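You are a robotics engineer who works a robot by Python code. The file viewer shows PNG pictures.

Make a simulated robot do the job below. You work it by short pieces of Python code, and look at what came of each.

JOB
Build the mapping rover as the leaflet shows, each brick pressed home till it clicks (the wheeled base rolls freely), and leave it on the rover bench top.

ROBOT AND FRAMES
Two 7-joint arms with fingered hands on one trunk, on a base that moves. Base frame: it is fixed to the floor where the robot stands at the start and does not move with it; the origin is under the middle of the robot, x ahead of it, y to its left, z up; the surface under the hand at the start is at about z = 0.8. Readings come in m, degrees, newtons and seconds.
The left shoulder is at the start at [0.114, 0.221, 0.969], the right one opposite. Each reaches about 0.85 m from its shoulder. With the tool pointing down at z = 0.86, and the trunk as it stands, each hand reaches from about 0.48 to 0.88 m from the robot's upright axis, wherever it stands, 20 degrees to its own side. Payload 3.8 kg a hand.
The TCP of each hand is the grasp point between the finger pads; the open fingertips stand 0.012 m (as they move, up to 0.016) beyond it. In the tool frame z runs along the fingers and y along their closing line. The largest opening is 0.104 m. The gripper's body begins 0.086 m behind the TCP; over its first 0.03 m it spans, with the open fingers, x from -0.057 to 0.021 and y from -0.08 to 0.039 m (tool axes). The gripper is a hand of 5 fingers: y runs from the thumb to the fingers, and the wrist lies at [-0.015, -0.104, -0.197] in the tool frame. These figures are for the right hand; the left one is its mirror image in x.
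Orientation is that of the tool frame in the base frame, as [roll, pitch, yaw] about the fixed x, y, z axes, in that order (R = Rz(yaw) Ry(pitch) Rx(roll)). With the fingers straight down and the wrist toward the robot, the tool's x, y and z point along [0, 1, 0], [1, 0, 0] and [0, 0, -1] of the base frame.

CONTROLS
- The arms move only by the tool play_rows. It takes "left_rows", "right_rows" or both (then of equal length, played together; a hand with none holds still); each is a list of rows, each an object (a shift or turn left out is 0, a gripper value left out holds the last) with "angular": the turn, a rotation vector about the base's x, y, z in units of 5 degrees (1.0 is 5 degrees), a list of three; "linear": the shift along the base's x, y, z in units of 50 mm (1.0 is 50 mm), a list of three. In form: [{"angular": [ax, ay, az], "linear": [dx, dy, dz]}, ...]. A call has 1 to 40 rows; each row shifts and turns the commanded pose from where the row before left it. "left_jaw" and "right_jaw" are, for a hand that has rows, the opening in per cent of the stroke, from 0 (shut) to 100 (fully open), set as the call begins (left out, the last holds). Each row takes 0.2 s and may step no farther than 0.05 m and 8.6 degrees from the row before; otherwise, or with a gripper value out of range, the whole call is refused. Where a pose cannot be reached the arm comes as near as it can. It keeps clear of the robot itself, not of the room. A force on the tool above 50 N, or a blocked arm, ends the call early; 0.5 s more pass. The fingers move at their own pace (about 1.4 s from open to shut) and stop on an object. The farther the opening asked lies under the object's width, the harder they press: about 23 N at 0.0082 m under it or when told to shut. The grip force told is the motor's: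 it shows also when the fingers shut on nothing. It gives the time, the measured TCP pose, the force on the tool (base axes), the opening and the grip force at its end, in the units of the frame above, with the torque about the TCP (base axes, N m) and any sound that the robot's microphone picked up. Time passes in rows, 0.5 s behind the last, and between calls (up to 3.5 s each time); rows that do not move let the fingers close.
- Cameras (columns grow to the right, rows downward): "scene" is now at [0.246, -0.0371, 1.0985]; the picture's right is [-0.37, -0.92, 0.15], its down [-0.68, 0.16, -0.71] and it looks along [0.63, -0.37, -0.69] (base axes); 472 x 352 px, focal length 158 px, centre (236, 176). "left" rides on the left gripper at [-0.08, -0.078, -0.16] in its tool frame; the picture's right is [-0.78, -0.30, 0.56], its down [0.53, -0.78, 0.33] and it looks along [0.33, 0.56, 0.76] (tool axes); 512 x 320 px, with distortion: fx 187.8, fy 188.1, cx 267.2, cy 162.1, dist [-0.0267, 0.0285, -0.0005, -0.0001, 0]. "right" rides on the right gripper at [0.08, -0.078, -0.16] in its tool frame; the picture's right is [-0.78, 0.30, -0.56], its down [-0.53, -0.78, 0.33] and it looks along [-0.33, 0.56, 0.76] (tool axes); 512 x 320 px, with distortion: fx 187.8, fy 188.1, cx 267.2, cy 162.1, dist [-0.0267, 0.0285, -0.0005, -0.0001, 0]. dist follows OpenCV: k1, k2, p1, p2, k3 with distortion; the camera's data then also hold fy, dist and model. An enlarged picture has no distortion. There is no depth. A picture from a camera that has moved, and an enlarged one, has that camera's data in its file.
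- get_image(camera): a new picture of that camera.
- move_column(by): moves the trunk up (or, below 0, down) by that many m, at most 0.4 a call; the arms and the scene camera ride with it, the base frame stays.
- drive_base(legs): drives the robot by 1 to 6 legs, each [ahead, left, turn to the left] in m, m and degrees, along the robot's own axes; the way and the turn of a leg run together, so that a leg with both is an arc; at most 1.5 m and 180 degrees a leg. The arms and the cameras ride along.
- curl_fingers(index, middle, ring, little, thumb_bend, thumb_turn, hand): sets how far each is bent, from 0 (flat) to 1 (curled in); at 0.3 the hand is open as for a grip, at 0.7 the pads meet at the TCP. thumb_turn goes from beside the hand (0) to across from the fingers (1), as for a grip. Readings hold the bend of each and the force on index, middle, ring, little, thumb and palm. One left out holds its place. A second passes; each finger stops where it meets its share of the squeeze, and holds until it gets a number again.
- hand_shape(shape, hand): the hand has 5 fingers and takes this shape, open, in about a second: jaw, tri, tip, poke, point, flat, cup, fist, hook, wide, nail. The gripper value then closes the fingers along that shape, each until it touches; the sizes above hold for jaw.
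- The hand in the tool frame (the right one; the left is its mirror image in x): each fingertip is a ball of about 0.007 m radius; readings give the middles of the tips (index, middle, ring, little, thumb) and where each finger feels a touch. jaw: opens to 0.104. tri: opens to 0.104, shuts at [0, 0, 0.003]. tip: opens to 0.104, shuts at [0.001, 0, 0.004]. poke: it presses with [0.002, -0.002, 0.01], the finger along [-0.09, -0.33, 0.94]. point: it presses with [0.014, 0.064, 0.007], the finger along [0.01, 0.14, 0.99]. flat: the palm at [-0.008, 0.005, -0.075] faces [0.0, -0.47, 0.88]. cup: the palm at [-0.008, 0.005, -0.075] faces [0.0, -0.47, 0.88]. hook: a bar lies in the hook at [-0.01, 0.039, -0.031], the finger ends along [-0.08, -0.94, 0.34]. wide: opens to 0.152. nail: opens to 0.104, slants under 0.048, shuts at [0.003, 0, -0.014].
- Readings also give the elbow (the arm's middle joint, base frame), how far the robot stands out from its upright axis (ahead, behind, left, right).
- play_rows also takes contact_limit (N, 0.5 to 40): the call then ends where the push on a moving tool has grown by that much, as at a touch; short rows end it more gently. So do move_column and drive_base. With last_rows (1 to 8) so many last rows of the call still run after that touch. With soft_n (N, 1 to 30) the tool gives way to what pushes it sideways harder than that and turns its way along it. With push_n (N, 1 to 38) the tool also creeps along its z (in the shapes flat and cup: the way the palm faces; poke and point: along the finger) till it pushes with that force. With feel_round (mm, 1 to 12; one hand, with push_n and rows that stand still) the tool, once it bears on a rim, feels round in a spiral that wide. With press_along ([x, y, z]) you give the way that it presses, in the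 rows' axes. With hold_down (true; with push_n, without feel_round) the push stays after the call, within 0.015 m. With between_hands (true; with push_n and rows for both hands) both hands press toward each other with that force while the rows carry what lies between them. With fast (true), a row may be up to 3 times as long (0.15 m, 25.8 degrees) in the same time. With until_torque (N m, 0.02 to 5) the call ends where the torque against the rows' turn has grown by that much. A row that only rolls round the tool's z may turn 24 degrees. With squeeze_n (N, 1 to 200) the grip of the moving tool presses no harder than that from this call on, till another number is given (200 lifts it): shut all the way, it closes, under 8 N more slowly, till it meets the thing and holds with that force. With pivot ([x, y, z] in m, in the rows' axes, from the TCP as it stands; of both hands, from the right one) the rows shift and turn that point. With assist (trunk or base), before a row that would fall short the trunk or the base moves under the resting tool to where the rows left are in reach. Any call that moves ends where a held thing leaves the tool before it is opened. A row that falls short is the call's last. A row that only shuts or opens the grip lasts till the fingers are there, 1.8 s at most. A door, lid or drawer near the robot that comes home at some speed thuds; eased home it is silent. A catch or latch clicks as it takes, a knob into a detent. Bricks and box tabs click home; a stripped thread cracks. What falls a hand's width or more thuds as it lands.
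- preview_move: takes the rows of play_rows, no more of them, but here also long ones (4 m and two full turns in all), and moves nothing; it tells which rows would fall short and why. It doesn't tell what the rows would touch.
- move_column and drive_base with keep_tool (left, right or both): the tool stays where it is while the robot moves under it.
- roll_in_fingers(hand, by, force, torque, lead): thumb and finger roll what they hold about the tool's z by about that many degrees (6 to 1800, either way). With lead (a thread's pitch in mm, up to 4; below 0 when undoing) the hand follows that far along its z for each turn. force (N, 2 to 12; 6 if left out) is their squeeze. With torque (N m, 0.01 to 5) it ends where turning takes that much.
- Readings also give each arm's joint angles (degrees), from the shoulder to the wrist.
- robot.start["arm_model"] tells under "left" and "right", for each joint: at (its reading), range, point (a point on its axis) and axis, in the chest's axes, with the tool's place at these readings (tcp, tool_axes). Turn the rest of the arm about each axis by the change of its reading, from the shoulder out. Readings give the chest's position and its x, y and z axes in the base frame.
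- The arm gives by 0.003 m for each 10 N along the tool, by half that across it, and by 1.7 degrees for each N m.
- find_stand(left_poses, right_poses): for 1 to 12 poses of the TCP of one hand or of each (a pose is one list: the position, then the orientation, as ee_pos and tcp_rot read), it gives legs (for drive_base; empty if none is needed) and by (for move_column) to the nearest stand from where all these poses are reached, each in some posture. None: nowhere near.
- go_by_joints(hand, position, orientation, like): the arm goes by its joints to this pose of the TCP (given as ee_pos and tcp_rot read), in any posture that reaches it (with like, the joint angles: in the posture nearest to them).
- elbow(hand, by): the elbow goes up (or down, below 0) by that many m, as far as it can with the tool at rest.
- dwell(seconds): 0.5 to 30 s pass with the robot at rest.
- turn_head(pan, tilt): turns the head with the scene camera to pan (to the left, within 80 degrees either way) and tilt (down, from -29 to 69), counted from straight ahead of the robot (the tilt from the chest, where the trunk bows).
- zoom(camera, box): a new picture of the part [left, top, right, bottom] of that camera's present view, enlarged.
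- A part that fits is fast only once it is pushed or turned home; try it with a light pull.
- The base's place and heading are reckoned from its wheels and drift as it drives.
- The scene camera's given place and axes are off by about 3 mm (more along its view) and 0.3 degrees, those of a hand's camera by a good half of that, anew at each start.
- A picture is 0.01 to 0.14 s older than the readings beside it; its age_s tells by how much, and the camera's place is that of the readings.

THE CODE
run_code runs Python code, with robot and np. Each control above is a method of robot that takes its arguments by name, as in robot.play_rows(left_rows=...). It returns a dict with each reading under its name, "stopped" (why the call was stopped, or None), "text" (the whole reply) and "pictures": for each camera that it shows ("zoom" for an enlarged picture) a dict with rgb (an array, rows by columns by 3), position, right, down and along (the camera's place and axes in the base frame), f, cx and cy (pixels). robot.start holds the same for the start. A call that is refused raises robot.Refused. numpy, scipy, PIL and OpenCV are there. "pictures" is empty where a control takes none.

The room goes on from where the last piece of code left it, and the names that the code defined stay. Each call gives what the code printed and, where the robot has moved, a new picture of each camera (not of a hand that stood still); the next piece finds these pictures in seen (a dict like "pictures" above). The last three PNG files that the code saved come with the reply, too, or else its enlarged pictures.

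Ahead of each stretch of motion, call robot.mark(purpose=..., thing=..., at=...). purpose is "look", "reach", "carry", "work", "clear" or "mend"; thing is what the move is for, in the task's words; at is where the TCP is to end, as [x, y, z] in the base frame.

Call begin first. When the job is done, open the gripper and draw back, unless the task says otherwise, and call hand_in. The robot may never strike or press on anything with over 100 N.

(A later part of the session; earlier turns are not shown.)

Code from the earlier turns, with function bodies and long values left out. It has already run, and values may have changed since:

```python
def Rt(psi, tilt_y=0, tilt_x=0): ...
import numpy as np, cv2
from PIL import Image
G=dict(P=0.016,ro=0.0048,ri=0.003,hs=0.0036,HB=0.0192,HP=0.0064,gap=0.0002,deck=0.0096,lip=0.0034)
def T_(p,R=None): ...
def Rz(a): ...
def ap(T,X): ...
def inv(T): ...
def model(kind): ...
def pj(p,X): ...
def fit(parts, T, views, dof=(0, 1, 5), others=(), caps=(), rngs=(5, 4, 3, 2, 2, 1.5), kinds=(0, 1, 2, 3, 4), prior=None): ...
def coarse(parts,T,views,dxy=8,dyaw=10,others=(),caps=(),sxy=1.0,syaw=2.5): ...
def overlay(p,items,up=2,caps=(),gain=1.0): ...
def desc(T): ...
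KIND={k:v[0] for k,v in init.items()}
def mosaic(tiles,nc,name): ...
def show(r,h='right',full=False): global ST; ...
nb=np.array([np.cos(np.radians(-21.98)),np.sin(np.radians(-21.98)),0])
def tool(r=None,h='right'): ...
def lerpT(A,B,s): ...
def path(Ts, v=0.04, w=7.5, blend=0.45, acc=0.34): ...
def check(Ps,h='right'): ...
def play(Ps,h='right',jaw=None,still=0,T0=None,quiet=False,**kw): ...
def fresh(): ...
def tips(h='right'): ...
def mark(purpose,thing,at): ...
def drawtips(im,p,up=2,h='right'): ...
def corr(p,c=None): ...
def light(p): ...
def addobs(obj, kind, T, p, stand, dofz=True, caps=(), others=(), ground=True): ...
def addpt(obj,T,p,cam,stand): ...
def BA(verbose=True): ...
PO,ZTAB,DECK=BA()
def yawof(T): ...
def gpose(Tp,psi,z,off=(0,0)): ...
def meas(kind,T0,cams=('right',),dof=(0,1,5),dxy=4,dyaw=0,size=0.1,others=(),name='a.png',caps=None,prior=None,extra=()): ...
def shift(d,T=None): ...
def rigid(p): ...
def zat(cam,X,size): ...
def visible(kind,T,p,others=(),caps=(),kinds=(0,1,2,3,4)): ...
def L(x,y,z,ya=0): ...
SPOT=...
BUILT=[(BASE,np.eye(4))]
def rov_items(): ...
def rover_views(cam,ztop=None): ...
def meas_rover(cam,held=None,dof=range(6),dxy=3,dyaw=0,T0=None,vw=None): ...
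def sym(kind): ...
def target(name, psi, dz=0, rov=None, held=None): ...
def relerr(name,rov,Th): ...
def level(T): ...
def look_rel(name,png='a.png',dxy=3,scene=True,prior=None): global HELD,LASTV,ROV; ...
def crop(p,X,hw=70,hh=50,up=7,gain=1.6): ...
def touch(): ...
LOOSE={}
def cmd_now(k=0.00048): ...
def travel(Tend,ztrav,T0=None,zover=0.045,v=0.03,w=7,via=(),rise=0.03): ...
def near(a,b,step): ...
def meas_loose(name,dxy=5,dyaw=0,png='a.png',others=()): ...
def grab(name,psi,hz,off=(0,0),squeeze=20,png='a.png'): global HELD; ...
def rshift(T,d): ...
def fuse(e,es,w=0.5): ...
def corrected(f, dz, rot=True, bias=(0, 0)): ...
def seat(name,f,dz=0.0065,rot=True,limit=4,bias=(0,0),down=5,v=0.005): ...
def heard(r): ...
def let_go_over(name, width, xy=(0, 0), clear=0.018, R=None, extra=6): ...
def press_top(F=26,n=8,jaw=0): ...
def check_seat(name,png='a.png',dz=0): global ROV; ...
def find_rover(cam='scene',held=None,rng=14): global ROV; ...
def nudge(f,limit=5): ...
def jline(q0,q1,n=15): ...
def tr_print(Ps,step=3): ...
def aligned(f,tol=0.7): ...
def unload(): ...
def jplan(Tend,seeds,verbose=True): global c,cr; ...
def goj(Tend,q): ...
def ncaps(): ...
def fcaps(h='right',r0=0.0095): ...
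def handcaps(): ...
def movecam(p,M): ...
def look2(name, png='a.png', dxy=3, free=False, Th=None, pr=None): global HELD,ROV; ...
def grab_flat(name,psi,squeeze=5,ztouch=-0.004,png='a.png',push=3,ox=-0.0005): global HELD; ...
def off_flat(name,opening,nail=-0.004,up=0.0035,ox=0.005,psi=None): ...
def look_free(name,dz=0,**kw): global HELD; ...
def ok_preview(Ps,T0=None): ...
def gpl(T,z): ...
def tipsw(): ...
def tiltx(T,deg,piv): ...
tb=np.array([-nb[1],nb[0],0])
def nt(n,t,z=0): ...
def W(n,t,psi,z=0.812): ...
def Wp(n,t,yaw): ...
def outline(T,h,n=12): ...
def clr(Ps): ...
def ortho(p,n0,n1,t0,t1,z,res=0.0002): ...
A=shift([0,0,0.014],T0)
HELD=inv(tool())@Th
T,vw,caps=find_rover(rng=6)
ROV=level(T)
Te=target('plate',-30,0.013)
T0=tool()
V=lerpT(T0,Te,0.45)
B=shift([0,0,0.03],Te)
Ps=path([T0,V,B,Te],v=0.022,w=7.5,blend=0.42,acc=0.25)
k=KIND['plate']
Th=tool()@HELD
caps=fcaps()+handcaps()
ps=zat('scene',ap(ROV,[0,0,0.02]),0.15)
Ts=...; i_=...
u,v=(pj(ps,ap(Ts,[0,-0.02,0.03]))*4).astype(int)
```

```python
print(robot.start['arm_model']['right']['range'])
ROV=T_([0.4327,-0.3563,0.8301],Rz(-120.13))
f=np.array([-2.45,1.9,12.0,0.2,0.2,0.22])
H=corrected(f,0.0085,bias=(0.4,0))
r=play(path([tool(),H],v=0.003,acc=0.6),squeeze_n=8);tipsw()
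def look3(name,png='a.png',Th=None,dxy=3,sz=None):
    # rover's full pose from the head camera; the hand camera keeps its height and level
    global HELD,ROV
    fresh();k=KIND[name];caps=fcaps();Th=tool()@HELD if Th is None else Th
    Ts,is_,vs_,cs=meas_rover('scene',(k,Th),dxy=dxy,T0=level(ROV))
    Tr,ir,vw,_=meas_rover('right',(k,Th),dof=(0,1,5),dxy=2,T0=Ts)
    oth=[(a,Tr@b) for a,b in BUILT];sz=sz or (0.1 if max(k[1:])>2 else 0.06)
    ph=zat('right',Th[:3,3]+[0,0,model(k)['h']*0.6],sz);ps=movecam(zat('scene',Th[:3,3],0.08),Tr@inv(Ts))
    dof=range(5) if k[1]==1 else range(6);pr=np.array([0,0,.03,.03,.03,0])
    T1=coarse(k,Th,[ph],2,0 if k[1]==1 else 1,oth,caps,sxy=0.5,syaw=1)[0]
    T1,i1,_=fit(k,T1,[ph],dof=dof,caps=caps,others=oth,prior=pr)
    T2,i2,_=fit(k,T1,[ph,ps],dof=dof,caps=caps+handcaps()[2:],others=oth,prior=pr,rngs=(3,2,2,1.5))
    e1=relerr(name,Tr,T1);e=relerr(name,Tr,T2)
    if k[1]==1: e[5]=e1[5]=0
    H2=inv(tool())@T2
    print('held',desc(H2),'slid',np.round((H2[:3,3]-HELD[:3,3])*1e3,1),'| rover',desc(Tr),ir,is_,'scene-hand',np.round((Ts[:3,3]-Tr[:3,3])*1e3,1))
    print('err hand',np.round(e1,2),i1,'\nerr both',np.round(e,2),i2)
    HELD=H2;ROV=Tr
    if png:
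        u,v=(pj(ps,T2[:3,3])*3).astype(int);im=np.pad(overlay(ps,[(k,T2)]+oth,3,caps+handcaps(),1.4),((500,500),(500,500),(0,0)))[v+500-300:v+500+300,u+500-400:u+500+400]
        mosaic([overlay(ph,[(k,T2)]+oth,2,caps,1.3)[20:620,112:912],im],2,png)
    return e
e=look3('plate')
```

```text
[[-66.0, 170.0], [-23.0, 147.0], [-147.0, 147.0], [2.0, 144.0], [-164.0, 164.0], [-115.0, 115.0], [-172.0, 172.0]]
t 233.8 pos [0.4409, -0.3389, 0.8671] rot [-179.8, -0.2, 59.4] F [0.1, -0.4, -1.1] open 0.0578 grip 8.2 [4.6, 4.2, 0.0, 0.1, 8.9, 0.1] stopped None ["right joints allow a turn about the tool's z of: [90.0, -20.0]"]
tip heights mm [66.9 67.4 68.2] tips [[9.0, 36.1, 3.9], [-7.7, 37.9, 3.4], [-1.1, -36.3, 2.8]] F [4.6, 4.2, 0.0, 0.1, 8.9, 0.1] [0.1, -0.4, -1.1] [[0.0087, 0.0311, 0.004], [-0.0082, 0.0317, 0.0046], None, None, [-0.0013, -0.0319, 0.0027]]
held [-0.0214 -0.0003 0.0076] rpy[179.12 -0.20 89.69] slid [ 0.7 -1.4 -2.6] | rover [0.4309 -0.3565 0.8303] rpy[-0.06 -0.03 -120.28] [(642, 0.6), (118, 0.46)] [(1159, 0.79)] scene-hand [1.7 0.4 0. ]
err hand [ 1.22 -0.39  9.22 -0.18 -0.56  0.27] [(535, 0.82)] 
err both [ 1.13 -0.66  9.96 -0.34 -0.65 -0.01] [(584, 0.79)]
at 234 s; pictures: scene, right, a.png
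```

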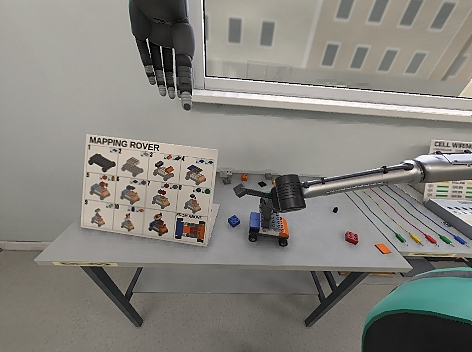

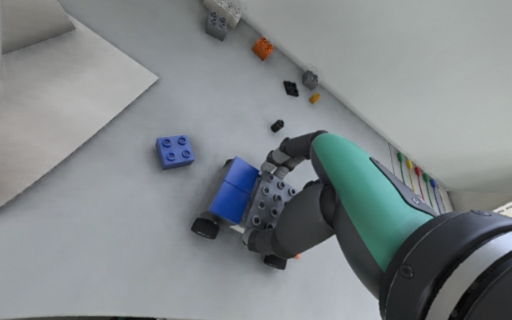

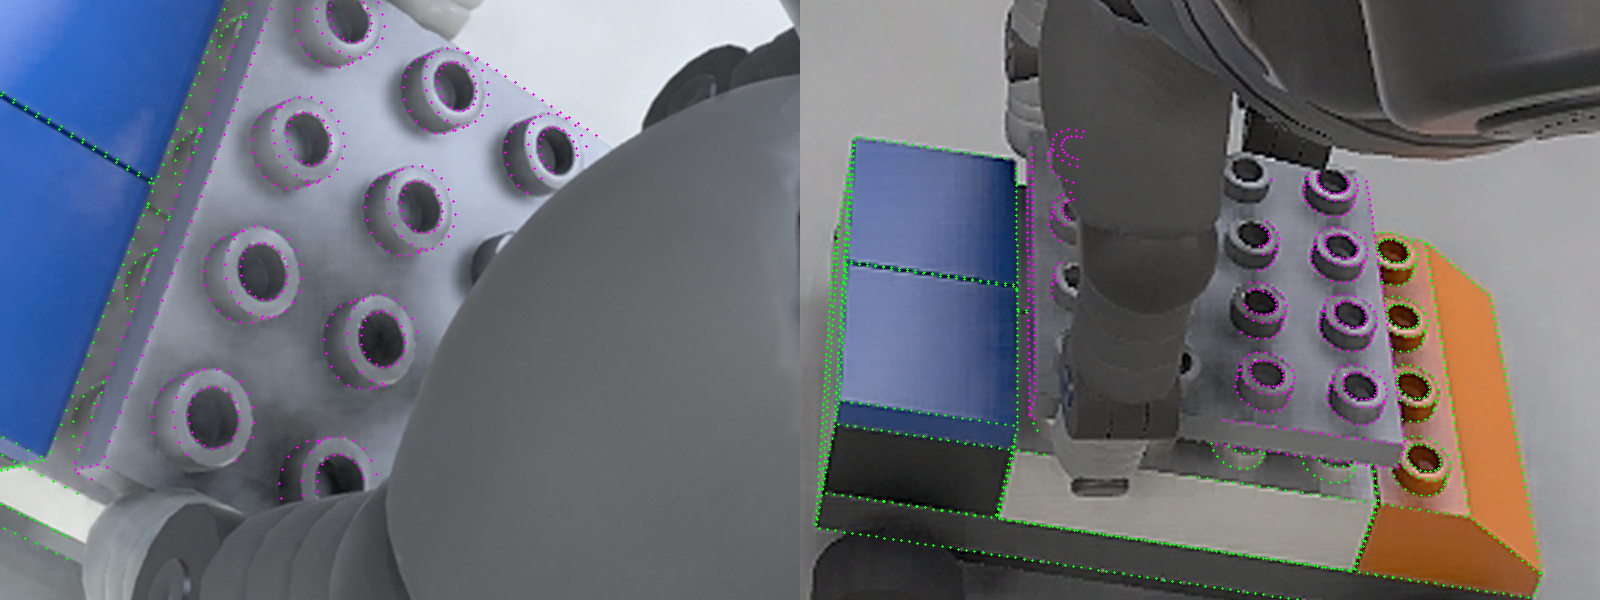

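```python
f=np.array([1.15,-0.55,9.5,0,-0.2,0.1])
r=seat('plate',f,dz=0.0075,bias=(0.3,0),limit=4,down=4,v=0.003);tipsw()
e=look3('plate')
```

```text
t 235.6 pos [0.4414, -0.3374, 0.8594] rot [-179.8, -0.2, 59.5] F [-0.3, 0.3, 3.1] open 0.0582 grip 7.9 [4.1, 4.4, 0.1, 0.0, 9.0, 0.0] stopped None ["right joints allow a turn about the tool's z of: [90.0, -20.0]"]
['right_torque: [0.01, -0.01, 0.02]', 'right_touch: [[0.0085, 0.0311, 0.0042], [-0.0088, 0.0323, 0.0038], -, -, [-0.0002, -0.0318, 0.0029]]']
tip heights mm [59.2 59.7 60.5] tips [[9.0, 36.1, 3.9], [-7.7, 37.9, 3.4], [-1.1, -36.3, 2.8]] F [4.1, 4.4, 0.1, 0.0, 9.0, 0.0] [-0.3, 0.3, 3.1] [[0.0085, 0.0311, 0.0042], [-0.0088, 0.0323, 0.0038], None, None, [-0.0002, -0.0318, 0.0029]]
held [-0.0211 -0.0010 0.0059] rpy[178.99 0.20 89.37] slid [ 0.3 -0.8 -1.6] | rover [0.4302 -0.3555 0.8300] rpy[0.07 0.03 -120.06] [(584, 0.6), (70, 0.4)] [(1136, 0.8)] scene-hand [ 2.2 -1.2  0. ]
err hand [ 0.13  0.43  2.77 -0.18 -0.92  0.36] [(491, 0.89)] 
err both [-0.22 -0.54  4.22 -0.07 -0.83  0.18] [(562, 0.77)]
at 236 s; pictures: scene, right, a.png
```

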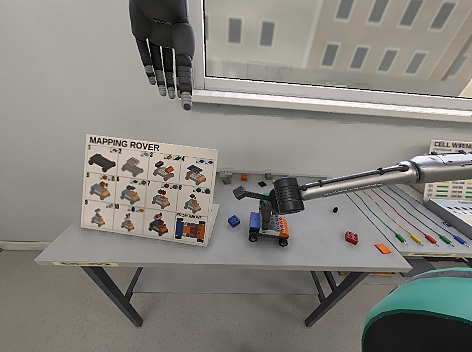

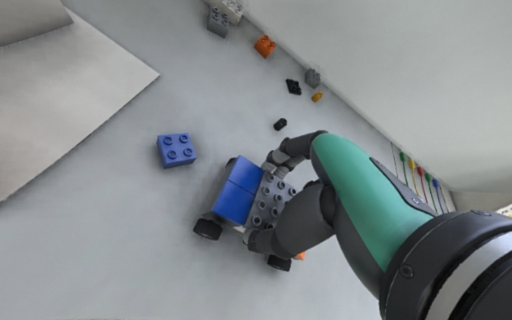

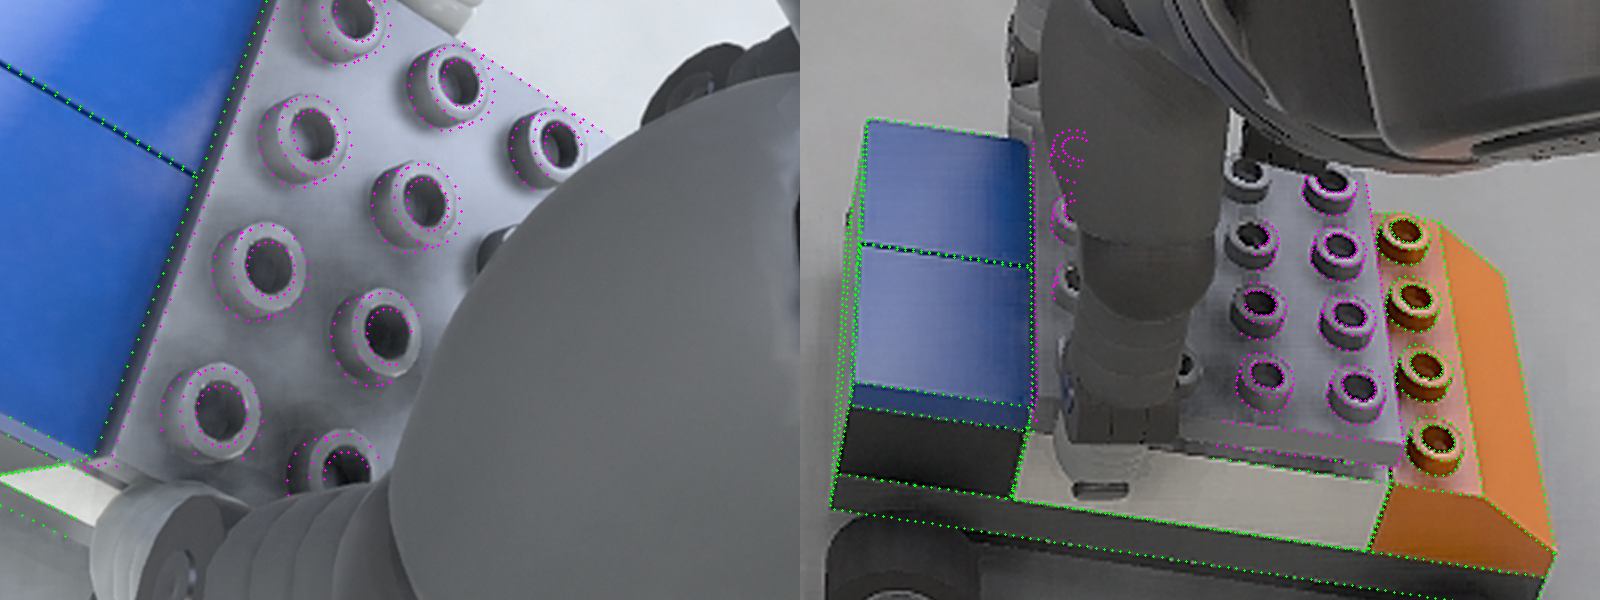

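```python
ROV=T_([0.4326,-0.3565,0.8301],Rz(-120.1))
mark('work','grey 4x4 plate (press it home)',ap(ROV,[0,0,0.045]))
T0=tool();A=shift([0,0,0.0012],T0)
r=play([A,A,A],jaw=72/104*100)
T0=tool();B=shift([0,0,0.018],T0);C=T_(ap(ROV,[-0.002,0,0.0192+0.0064+0.0043+0.003+0.019]),Rt(-30.1))
r=play(path([T0,B,C],v=0.008,acc=0.6,blend=0.35))
HELD=inv(tool())@ROV@SPOT['plate']@T_([0,0,0.0035])
e=look2('plate',free=True,dxy=4)
```

```text
t 236.7 pos [0.4418, -0.3375, 0.8591] rot [-179.8, -0.2, 59.4] F [1.1, -0.3, -0.6] open 0.0726 grip 0.2 [0.0, 0.0, 0.0, 0.0, 0.0, 0.2] stopped None ["right joints allow a turn about the tool's z of: [90.0, -20.0]"]
t 238.3 pos [0.4333, -0.3543, 0.883] rot [-179.8, 0.3, 59.9] F [-0.2, -0.2, 0.1] open 0.0726 grip 0.2 [0.0, 0.1, 0.1, 0.1, 0.0, 0.0] stopped None ["right joints allow a turn about the tool's z of: [100.0, -90.0]"]
held [-0.0029 -0.0015 0.0306] rpy[-179.98 0.75 179.76] slid [-0.9 -2.1  0.4] | rover [0.4302 -0.3561 0.8295] rpy[-0.21 0.22 -119.91] [(583, 0.69), (127, 0.88)] [(1171, 0.81)] scene-hand [ 1.9 -0.1  0.7]
err hand [-0.18 -0.04  3.78  0.   -1.27  0.04] [(964, 0.86)] 
err both [-0.11  0.01  3.66  0.03 -1.27  0.04] [(964, 0.86), (588, 0.89)]
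at 238 s; pictures: scene, right, a.png
```

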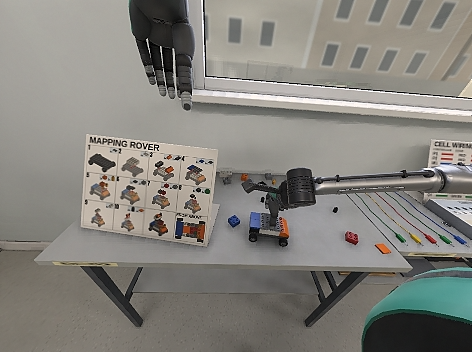

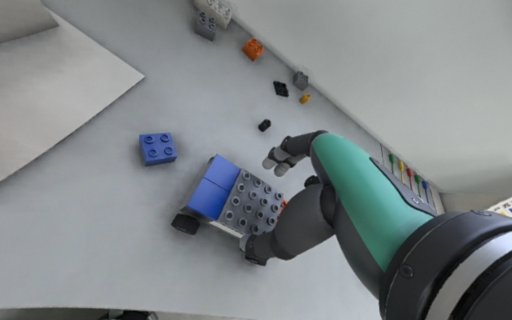

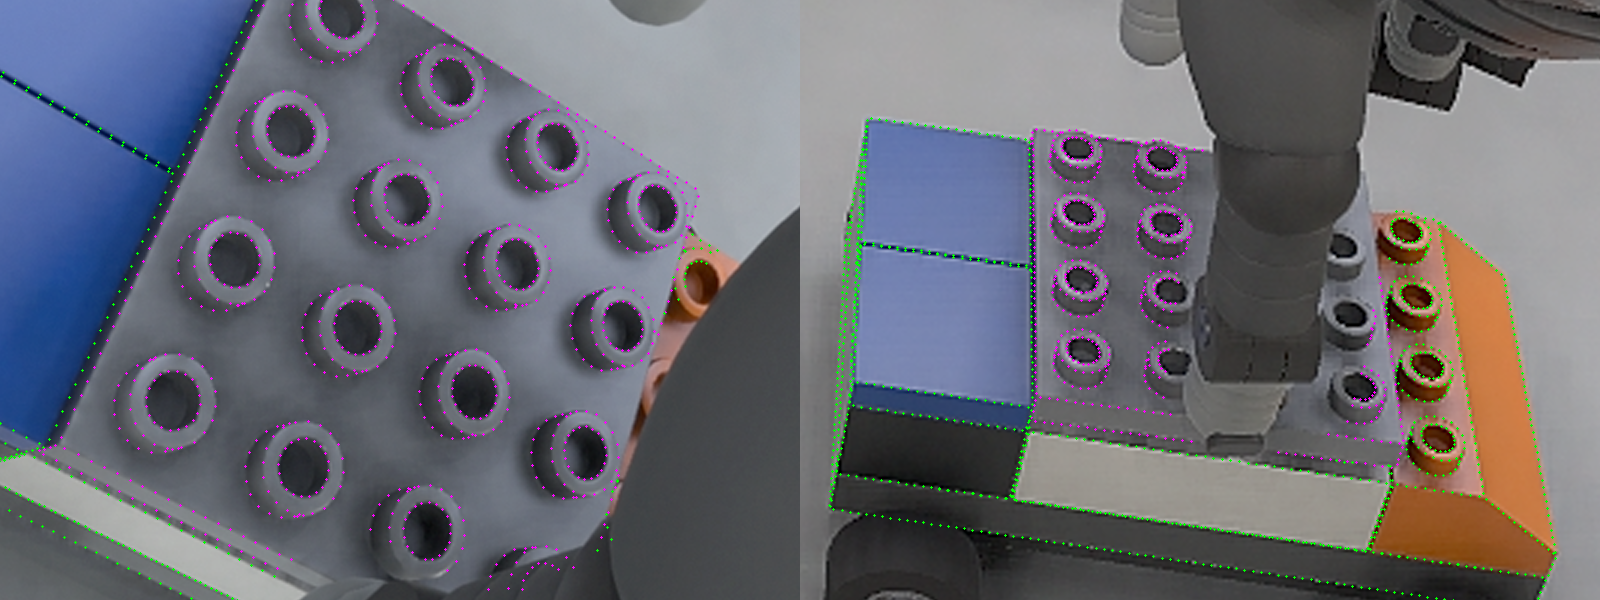

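```python
r=press_top(F=32,n=9);print([l for l in r['text'].split('\n') if 'heard' in l])
e=look_free('plate')
```

```text
t 242.8 pos [0.4327, -0.3514, 0.875] rot [179.6, -0.4, 60.2] F [-5.9, 3.2, 33.5] open 0.0 grip 8.0 [6.7, 0.0, 0.0, 0.0, 34.5, 0.0] stopped None ["right joints allow a turn about the tool's z of: [90.0, -240.0]"]
['right_mean force: [-3.57, 2.09, 19.58]', 'right_torque: [0.24, 0.24, 0.02]', 'right_touch: [[0.005, 0.002, 0.0075], -, -, -, [0.0019, -0.0075, 0.0101]]']
[]
held [-0.0037 0.0001 0.0246] rpy[-178.73 2.77 -179.91] slid [ 1.8  0.1 -1.6] | rover [0.4312 -0.3546 0.8289] rpy[-0.27 0.60 -119.78] [(613, 0.68), (257, 0.89)] [(1146, 0.79)] scene-hand [2.7 0.3 1. ]
err hand [-0.28 -0.14  2.69  2.08 -3.32 -0.1 ] [(458, 0.82)] 
err both [-0.19 -0.06  2.26  1.94 -2.97 -0.09] [(459, 0.8), (762, 0.84)]
at 243 s; pictures: scene, right, left, a.png
```

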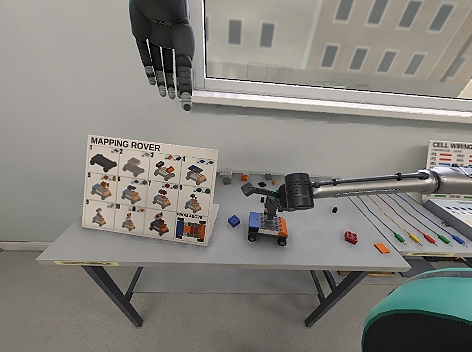

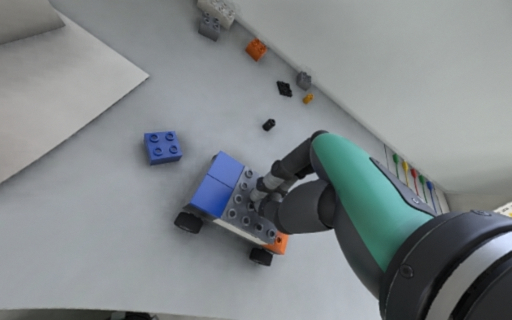

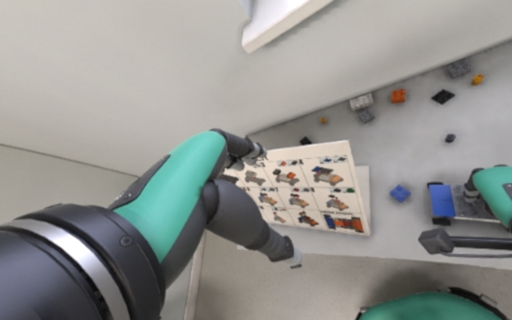

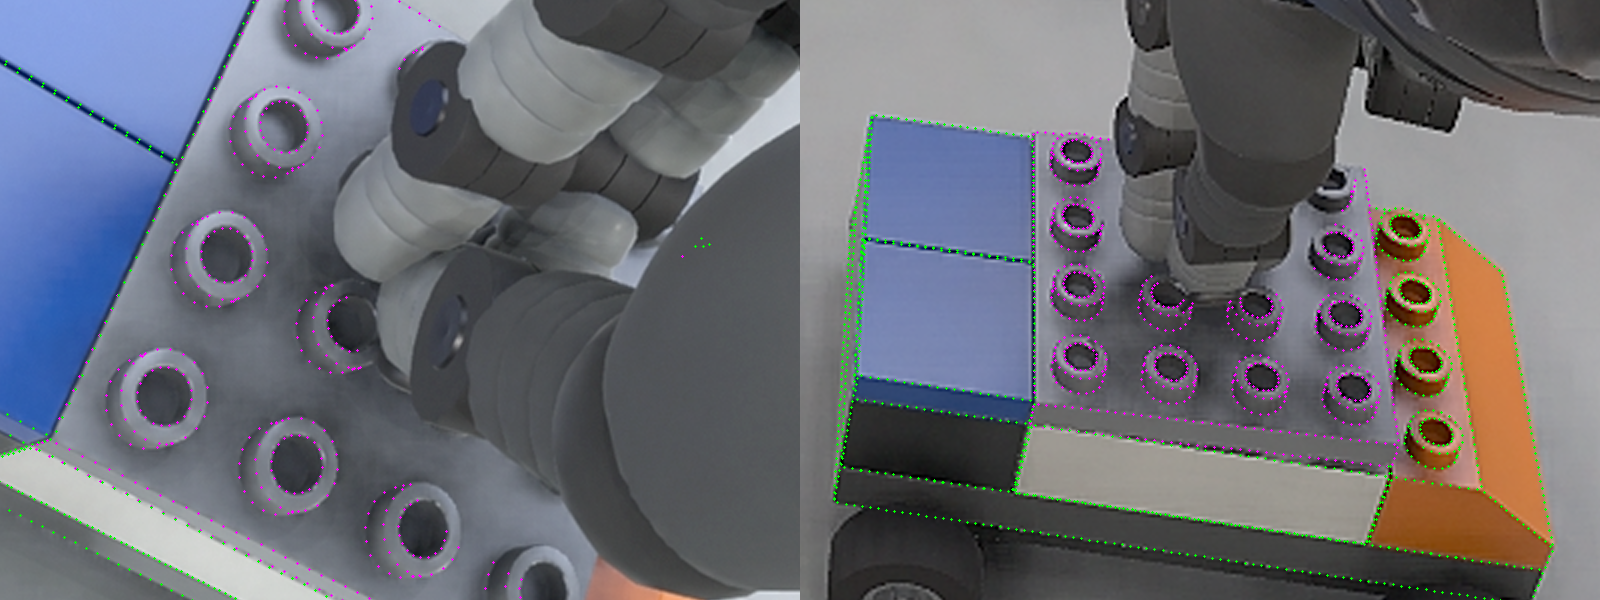

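```python
def hop(xy,ztop,psi=-30.1,lift=0.006):
    # from a press: unload, clear the studs and go over the point xy of the rover
    Tc=cmd_now();T0=tool();A=T0.copy();A[2,3]=max(T0[2,3]+lift,ROV[2,3]+ztop+0.016);C=T_(ap(level(ROV),[xy[0],xy[1],ztop+0.016]),Rt(psi))
    Ps=path([Tc,shift([0,0,0.001],T0)],v=0.007,acc=0.7)+path([shift([0,0,0.001],T0),A,C],v=0.009,acc=0.7,blend=0.3)
    return play(Ps,T0=Tc)
mark('work','grey 4x4 plate (press it home)',ap(ROV,[0.023,0.029,0.045]))
r=hop((0.023,0.029),0.0192+0.0064+0.0043+0.006)
r=play([],still=8,push_n=34);touch();print([l for l in r['text'].split('\n') if 'heard' in l])
e=look_free('plate')
```

```text
t 245.4 pos [0.4461, -0.3929, 0.8819] rot [-179.5, 0.3, 59.9] F [-0.9, -0.3, -0.3] open 0.0 grip 8.4 [0.0, 0.0, 0.1, 0.0, 0.0, 0.1] stopped None ["right joints allow a turn about the tool's z of: [110.0, -230.0]"]
t 247.2 pos [0.4461, -0.3883, 0.8731] rot [179.8, 0.0, 59.9] F [-5.9, 3.1, 34.8] open 0.0 grip 7.8 [0.1, 0.0, 0.1, 0.0, 42.6, 0.1] stopped None ["right joints allow a turn about the tool's z of: [110.0, 0.0]"]
['right_mean force: [-2.98, 1.92, 21.46]', 'right_torque: [0.27, 0.17, 0.05]', 'right_touch: [-, -, -, -, [0.0018, -0.0049, 0.0089]]']
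[]
held [0.0226 -0.0303 0.0229] rpy[177.46 -0.27 179.75] slid [ 0.9 -0.4 -2. ] | rover [0.4312 -0.3536 0.8297] rpy[-0.23 -0.31 -119.93] [(471, 0.78), (463, 0.87)] [(1141, 0.78)] scene-hand [ 2.6 -0.5  0.3]
err hand [ 0.04 -0.1   1.3  -2.13  0.71  0.08] [(940, 0.9)] 
err both [ 0.07 -0.08  1.2  -2.11  0.57  0.09] [(944, 0.9), (1071, 0.88)]
at 247 s; pictures: scene, right, a.png
```

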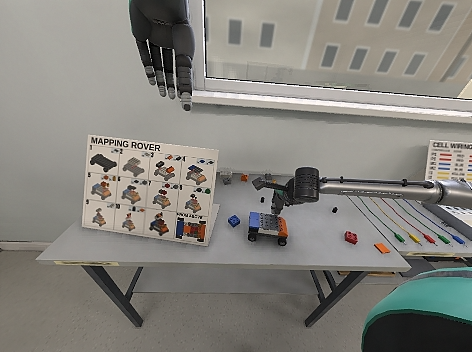

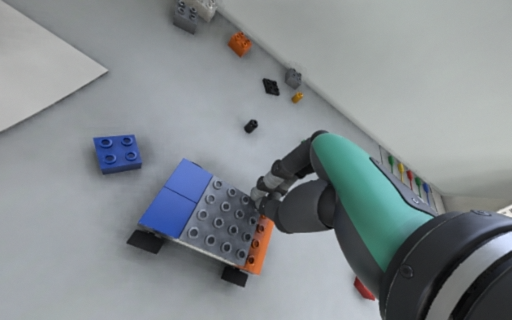

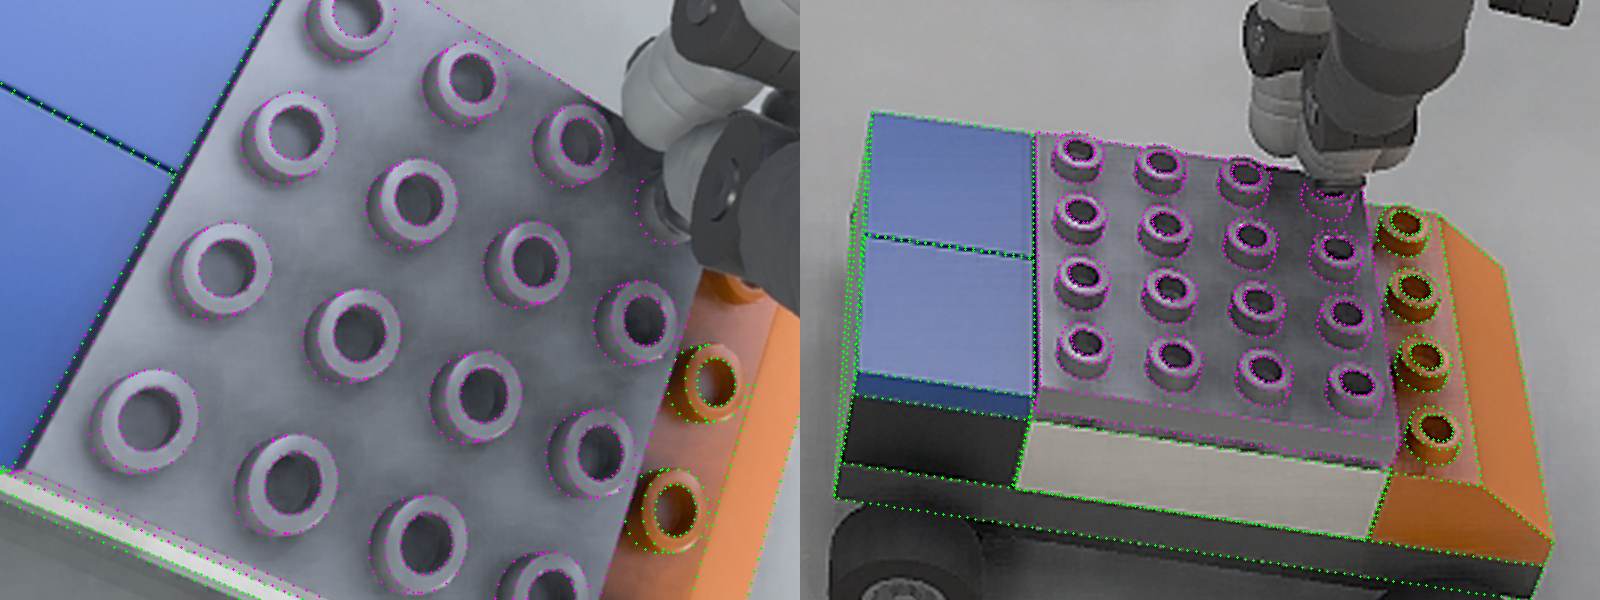

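```python
mark('work','grey 4x4 plate (press it home)',ap(ROV,[-0.001,-0.007,0.04]))
r=hop((-0.001,-0.007),0.0192+0.0064+0.0043+0.005)
r=play([],still=9,push_n=38);touch();print([l for l in r['text'].split('\n') if 'heard' in l])
e=look_free('plate')
```

```text
t 249.8 pos [0.4247, -0.3523, 0.88] rot [-179.6, 0.1, 59.5] F [1.4, -0.2, -0.2] open 0.0 grip 8.0 [0.0, 0.1, 0.0, 0.0, 0.1, 0.0] stopped None ["right joints allow a turn about the tool's z of: [100.0, -10.0]"]
t 251.8 pos [0.4293, -0.3519, 0.8696] rot [179.3, -0.1, 59.9] F [1.9, -1.6, 37.5] open 0.0 grip 7.8 [19.1, 22.7, 0.0, 0.0, 0.0, 0.1] stopped None ["right joints allow a turn about the tool's z of: [90.0, -10.0]"]
['right_mean force: [2.05, -0.86, 24.07]', 'right_torque: [0.0, 0.14, 0.03]', 'right_touch: [[0.0066, -0.0027, 0.0057], [-0.0096, -0.0043, 0.0073], -, -, -]']
[]
held [-0.0008 0.0032 0.0216] rpy[179.55 -0.80 179.67] slid [-0.2  1.   0.8] | rover [0.4318 -0.3542 0.8286] rpy[-0.23 1.05 -119.57] [(593, 0.62), (217, 0.89)] [(1137, 0.78)] scene-hand [1.9 0.2 1.5]
err hand [-0.27  0.12  0.33  0.73 -0.4  -0.12] [(432, 0.81)] 
err both [-0.29  0.06  0.26  0.49 -0.14 -0.19] [(431, 0.8), (673, 0.82)]
at 252 s; pictures: scene, right, a.png
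```

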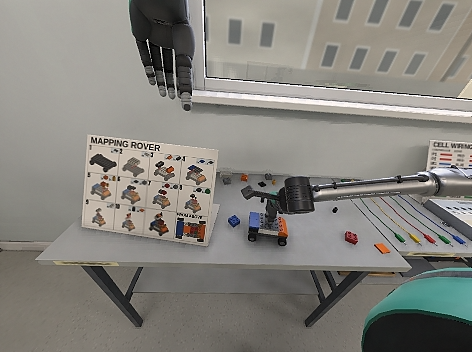

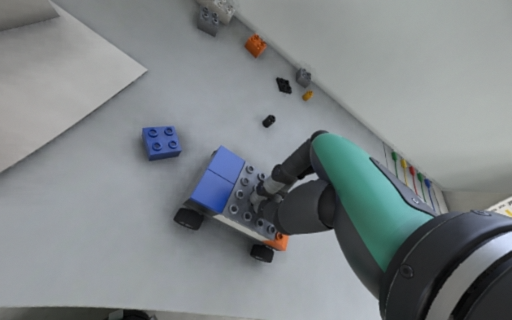

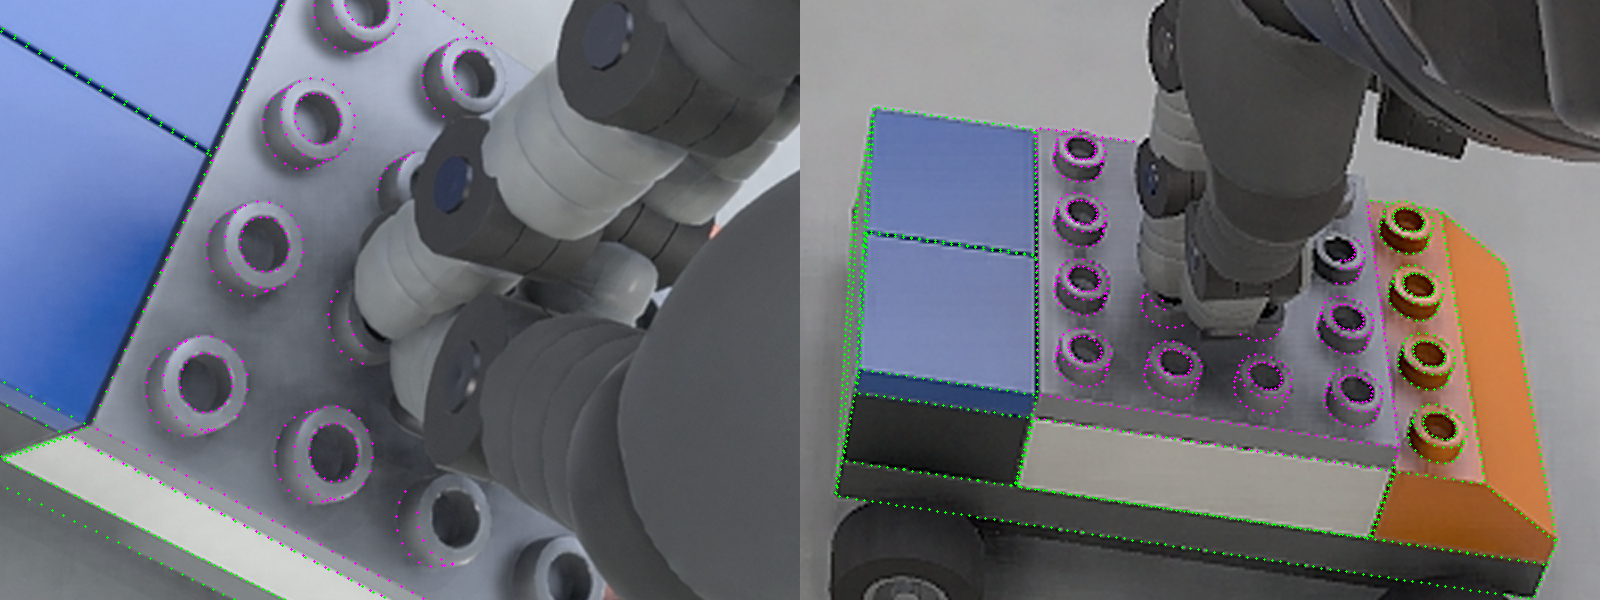

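```python
print([l for l in r['text'].split('\n') if not l.startswith('left') and not l.startswith('right')])
mark('work','grey 4x4 plate (press it home)',ap(ROV,[-0.001,0.009,0.04]))
ROV[2,3]=0.8298
r=hop((-0.001,0.009),0.0192+0.0064+0.0043+0.003);print([l for l in r['text'].split('\n') if 'heard' in l])
r=play([],still=8,push_n=38);touch();print([l for l in r['text'].split('\n') if 'heard' in l])
e=look_free('plate')
```

```text
['t: 251.8', 'trunk travel left (down, up): [-0.192, 0.264]', 'robot x, y, heading: [-0.0015, -0.0522, -0.0]', 'stands out: [0.565, 0.319, 0.33, 0.572]', 'chest position: [0.0189, -0.0515, 1.1177]', 'chest axes: [[0.9837, 0.0038, -0.18], [-0.0042, 1.0, -0.0018], [0.18, 0.0025, 0.9837]]', 'head pan, tilt: [-23.6, 24.1]']
t 253.5 pos [0.4359, -0.3593, 0.8782] rot [-178.7, 0.5, 59.8] F [0.7, 0.3, 0.1] open 0.0 grip 7.8 [0.1, 0.0, 0.0, 0.0, 0.1, 0.0] stopped None ["right joints allow a turn about the tool's z of: [100.0, -240.0]"]
[]
t 255.3 pos [0.4405, -0.3562, 0.8703] rot [179.6, 0.0, 60.0] F [4.7, -3.1, 38.3] open 0.0 grip 7.7 [43.4, 0.0, 0.1, 0.1, 0.0, 0.0] stopped None ["right joints allow a turn about the tool's z of: [100.0, -10.0]", 'heard: click']
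['right_mean force: [2.19, -1.33, 22.72]', 'right_torque: [-0.01, -0.13, -0.01]', 'right_touch: [[0.0048, -0.0002, 0.0079], -, -, -, -]']
['heard: click']
held [-0.0027 -0.0096 0.0219] rpy[179.15 -0.05 179.84] slid [-0.2 -0.9  0.7] | rover [0.4310 -0.3540 0.8290] rpy[-0.34 -0.18 -119.93] [(606, 0.76), (304, 0.9)] [(1144, 0.8)] scene-hand [ 2.3 -1.1  1. ]
err hand [ 0.18 -0.03 -0.05  0.2  -0.04  0.06] [(520, 0.86)] 
err both [-0.05 -0.18  0.14 -0.11  0.22  0.09] [(522, 0.84), (802, 0.86)]
at 255 s; pictures: scene, right, a.png
```

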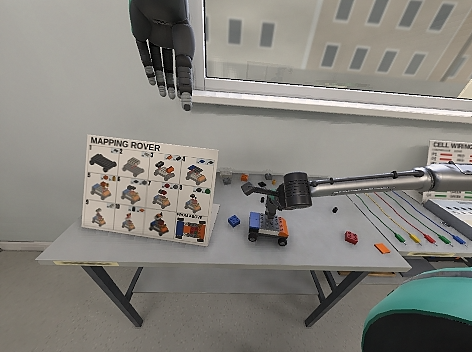

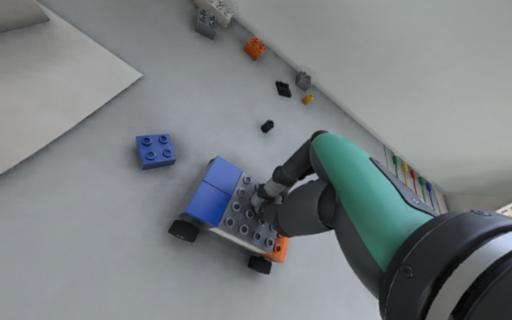

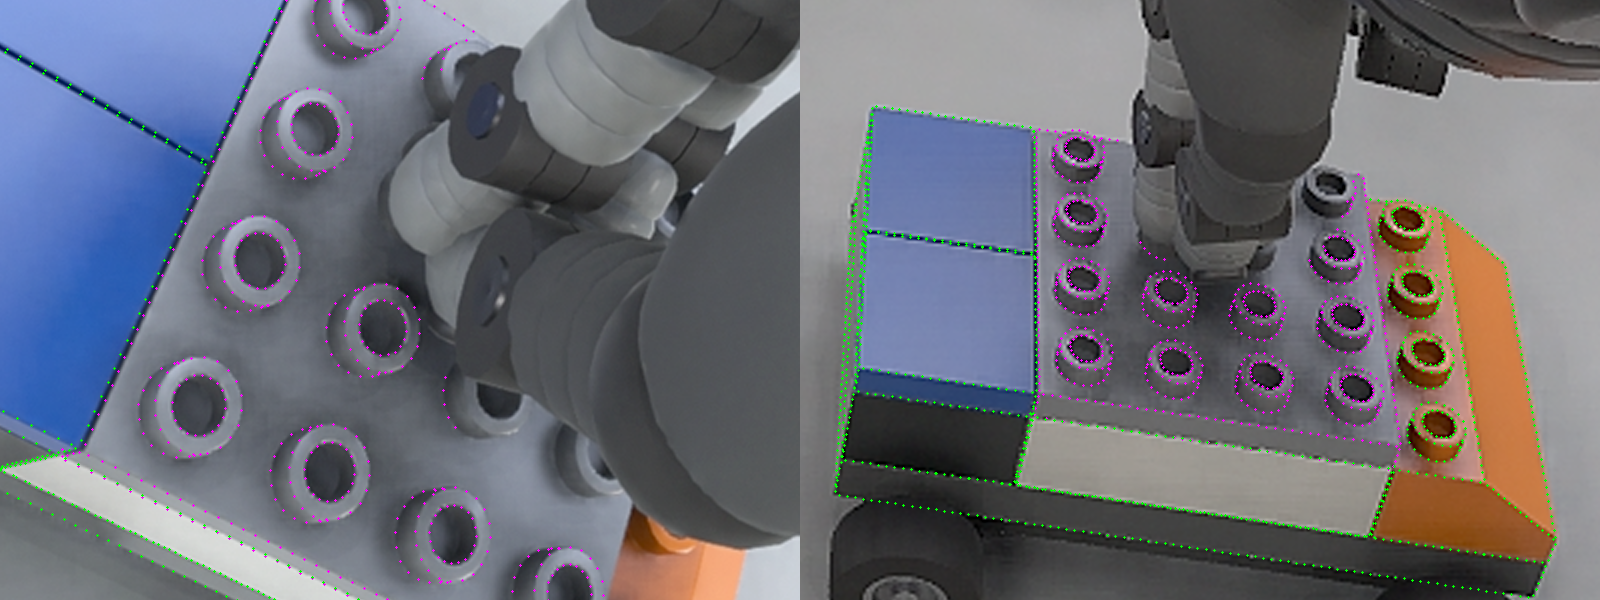

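```python
BUILT.append((KIND['plate'],SPOT['plate']))
for n in('yel1','yel2'): print(n,SPOT[n][:3,3],LOOSE[n][:3,3])
Tc=cmd_now();T0=tool();A=shift([0,0,0.002],T0)
Te=gpose(LOOSE['yel1'],-40,ZTAB+0.06,(0,0))
Ps=path([Tc,A],v=0.008,acc=0.7)+travel(Te,0.915,T0=A,zover=0.02)
check(Ps);print(ok_preview(Ps[4:]))
```

```text
yel1 [0.04   0.024  0.0192] [ 0.6723 -0.549   0.7962]
yel2 [ 0.04   -0.024   0.0192] [ 0.8395 -0.2122  0.7962]
rows 21 leaflet 0.091 wall 0.056 elbow z>=1.17 joint margin 7 ik err 0.0000 end q [-59. 135.  35.  58.  91. -42.  60.]
True
at 255 s; pictures: scene
```

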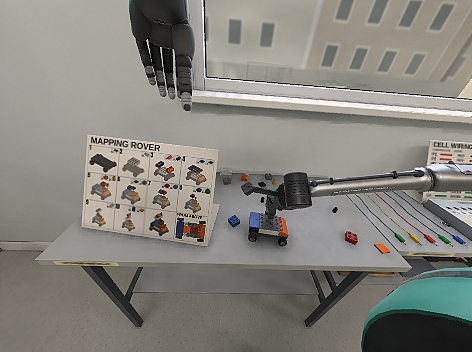

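```python
mark('clear','grey 4x4 plate',T0[:3,3]+[0.02,-0.02,0.07])
Tc=cmd_now();T0=tool();A=shift([0,0,0.002],T0)
r=play(path([Tc,A],v=0.008,acc=0.7)+path([A,shift([0,0,0.04],T0),shift([0.03,-0.025,0.07],T0)],v=0.025,acc=0.4),T0=Tc)
r=robot.hand_shape(shape='tip',hand='right');show(r);print(tips())
Th_=gpose(LOOSE['yel1'],-40,ZTAB+0.10,(0,0))
qs=jplan(Th_,[[10,70,20,55,60,-55,40],[0,80,30,55,65,-50,40],[-15,90,30,55,70,-50,45]])
fresh();T,vw,caps=find_rover(rng=6);ROV=level(T)
```

```text
t 257.6 pos [0.4648, -0.3848, 0.9408] rot [-178.8, 0.6, 59.7] F [-0.3, -0.1, -0.2] open 0.0 grip 7.8 [0.0, 0.0, 0.0, 0.0, 0.0, 0.1] stopped None ["right joints allow a turn about the tool's z of: [110.0, -230.0]"]
t 258.5 pos [0.4646, -0.3847, 0.9405] rot [-178.8, 0.6, 59.7] F [0.3, -0.5, 0.2] open 0.0951 grip 0.1 [0.0, 0.0, 0.0, 0.0, 0.0, 0.0] stopped None []
[[ 0.0003  0.0508  0.0057]
 [-0.0087 -0.0049 -0.0453]
 [-0.0254 -0.0064 -0.0576]
 [-0.0365 -0.0077 -0.0652]
 [-0.0002 -0.0569  0.0015]]
[ 69.  44. -32.  61.  29. -77.  38.] err 0.0000 mg 38 elbow [ 0.2633 -0.4655  1.0182] min z 0.889 leaflet 0.123 dev 0.126 [[0.51, -0.5, 0.97], [0.55, -0.6, 0.94], [0.61, -0.6, 0.89]]
[-51. 137.  29.  60.  97. -43.  58.] err 0.0000 mg 10 elbow [ 0.2708 -0.4615  1.1941] min z 0.896 leaflet 0.102 dev 0.029 [[0.5, -0.43, 0.92], [0.56, -0.49, 0.9], [0.62, -0.53, 0.9]]
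[-52. 135.  32.  60.  95. -45.  58.] err 0.0000 mg 12 elbow [ 0.2689 -0.4655  1.1895] min z 0.896 leaflet 0.102 dev 0.025 [[0.5, -0.43, 0.92], [0.56, -0.49, 0.91], [0.62, -0.53, 0.9]]
rover scene [0.4316 -0.3582 0.8297] rpy[-0.06 0.00 -119.96] [(2284, 0.86)] moved [3.3 2.7 0.7]
at 259 s; pictures: scene, right, 772_zoom.png
```

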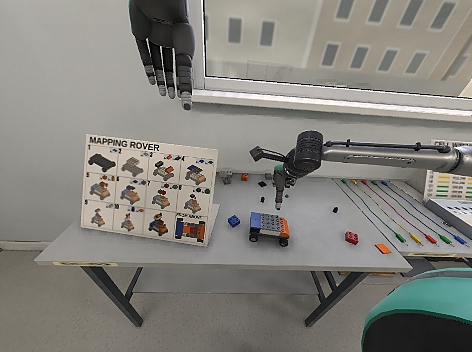

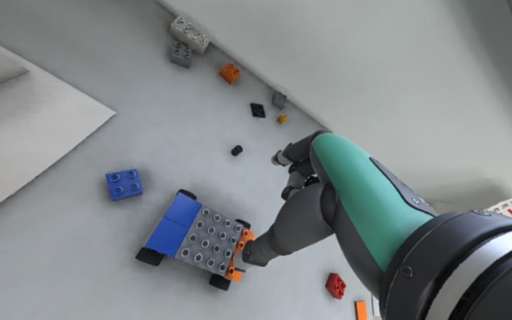

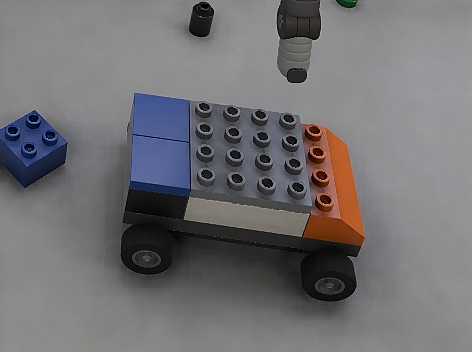

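```python
mark('reach','yellow round brick',LOOSE['yel1'][:3,3]+[0,0,0.018])
r=goj(Th_,qs[0])
Te=gpose(LOOSE['yel1'],-40,ZTAB+0.048,(0,0))
r=play(path([tool(),Te],v=0.016,acc=0.4),jaw=32/104*100);print(tips()[[0,4]])
T=meas_loose('yel1',dxy=7)
```

```text
t 261.6 pos [0.6718, -0.5496, 0.8958] rot [-179.7, 0.0, 49.9] F [-0.4, -0.2, -0.4] open 0.1019 grip 0.1 [0.0, 0.0, 0.0, 0.1, 0.1, 0.0] stopped None []
[68.3, 43.4, -29.6, 60.6, 27.8, -77.8, 37.8] [0.2635, -0.4649, 1.0136]
t 263.1 pos [0.673, -0.5483, 0.8442] rot [179.7, -0.2, 49.9] F [0.7, 0.2, -1.6] open 0.0327 grip 0.1 [0.0, 0.1, 0.0, 0.1, 0.0, 0.0] stopped None ["right joints allow a turn about the tool's z of: [50.0, -60.0]"]
[[ 0.0013  0.0231  0.0044]
 [-0.0007 -0.0253  0.0031]]
fit [0.6694 -0.5506 0.7962] rpy[0.00 0.00 0.00] [(123, 0.72)] moved [-2.8 -1.6  0. ] in tool [-0.0043 -0.0015 0.0480] rpy[-179.96 -0.36 49.90]
at 263 s; pictures: scene, right, a.png
```

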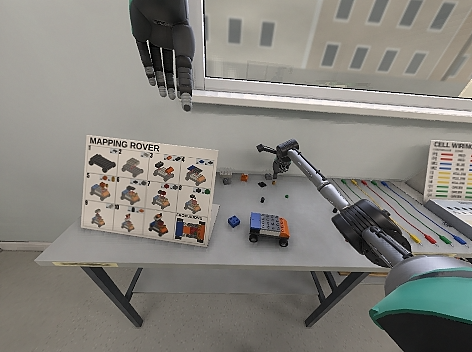

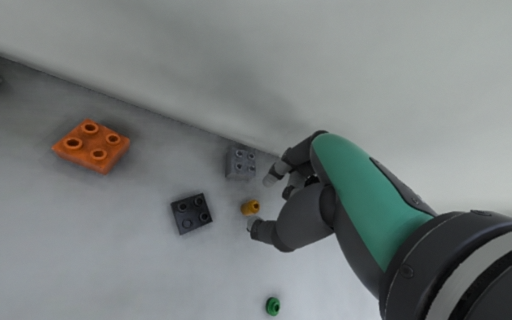

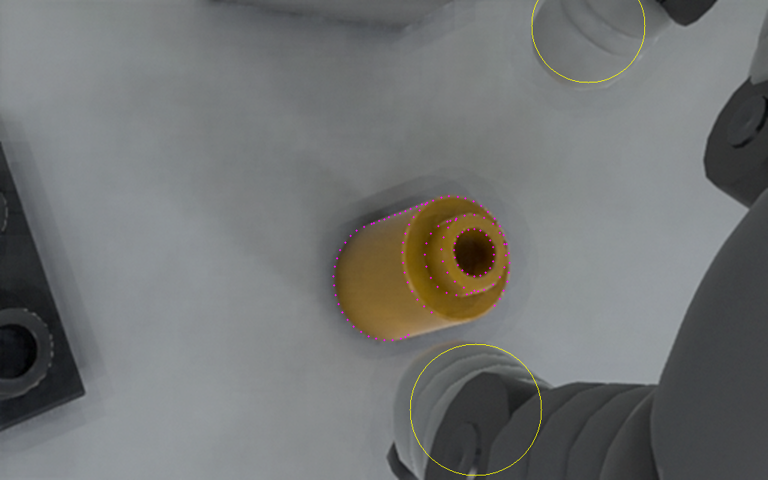

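```python
caps=fcaps();ims=[];zs=[]
for n in('bplate','greyB','orange','yel1','green'):
    k=KIND[n];p=zat('right',LOOSE[n][:3,3]+[0,0,0.008],0.07)
    T=coarse(k,LOOSE[n],[p],5,0 if k[1]==1 else 3,(),caps)[0]
    T1,i1,_=fit(k,T,[p],dof=(0,1) if k[1]==1 else (0,1,5),caps=caps)
    T2,i2,_=fit(k,T1,[p],dof=(0,1,2) if k[1]==1 else (0,1,2,5),caps=caps,rngs=(3,2,1.5))
    print(n,desc(T1),i1,'| free z',desc(T2),i2);ims.append(overlay(p,[(k,T2)],1,caps,1.4))
    if n!='yel1': LOOSE[n]=T1
mosaic(ims,3,'a.png')
```

```text
bplate [0.6800 -0.4879 0.7962] rpy[0.00 0.00 6.89] [(329, 0.58)] | free z [0.6799 -0.4875 0.7979] rpy[0.00 0.00 6.99] [(328, 0.82)]
greyB [0.7228 -0.5527 0.7962] rpy[0.00 0.00 -16.50] [(385, 0.57)] | free z [0.7221 -0.5516 0.7981] rpy[0.00 0.00 -16.55] [(385, 0.69)]
orange [0.7516 -0.4215 0.7962] rpy[0.00 0.00 -36.91] [(374, 0.39)] | free z [0.7505 -0.4217 0.7987] rpy[0.00 0.00 -36.59] [(374, 0.77)]
yel1 [0.6695 -0.5506 0.7962] rpy[0.00 0.00 0.00] [(123, 0.72)] | free z [0.6695 -0.5508 0.7958] rpy[0.00 0.00 0.00] [(123, 0.72)]
green [0.5625 -0.5510 0.7962] rpy[0.00 0.00 0.00] [(124, 0.74)] | free z [0.5629 -0.5506 0.7969] rpy[0.00 0.00 0.00] [(124, 0.75)]
at 263 s; pictures: a.png
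```

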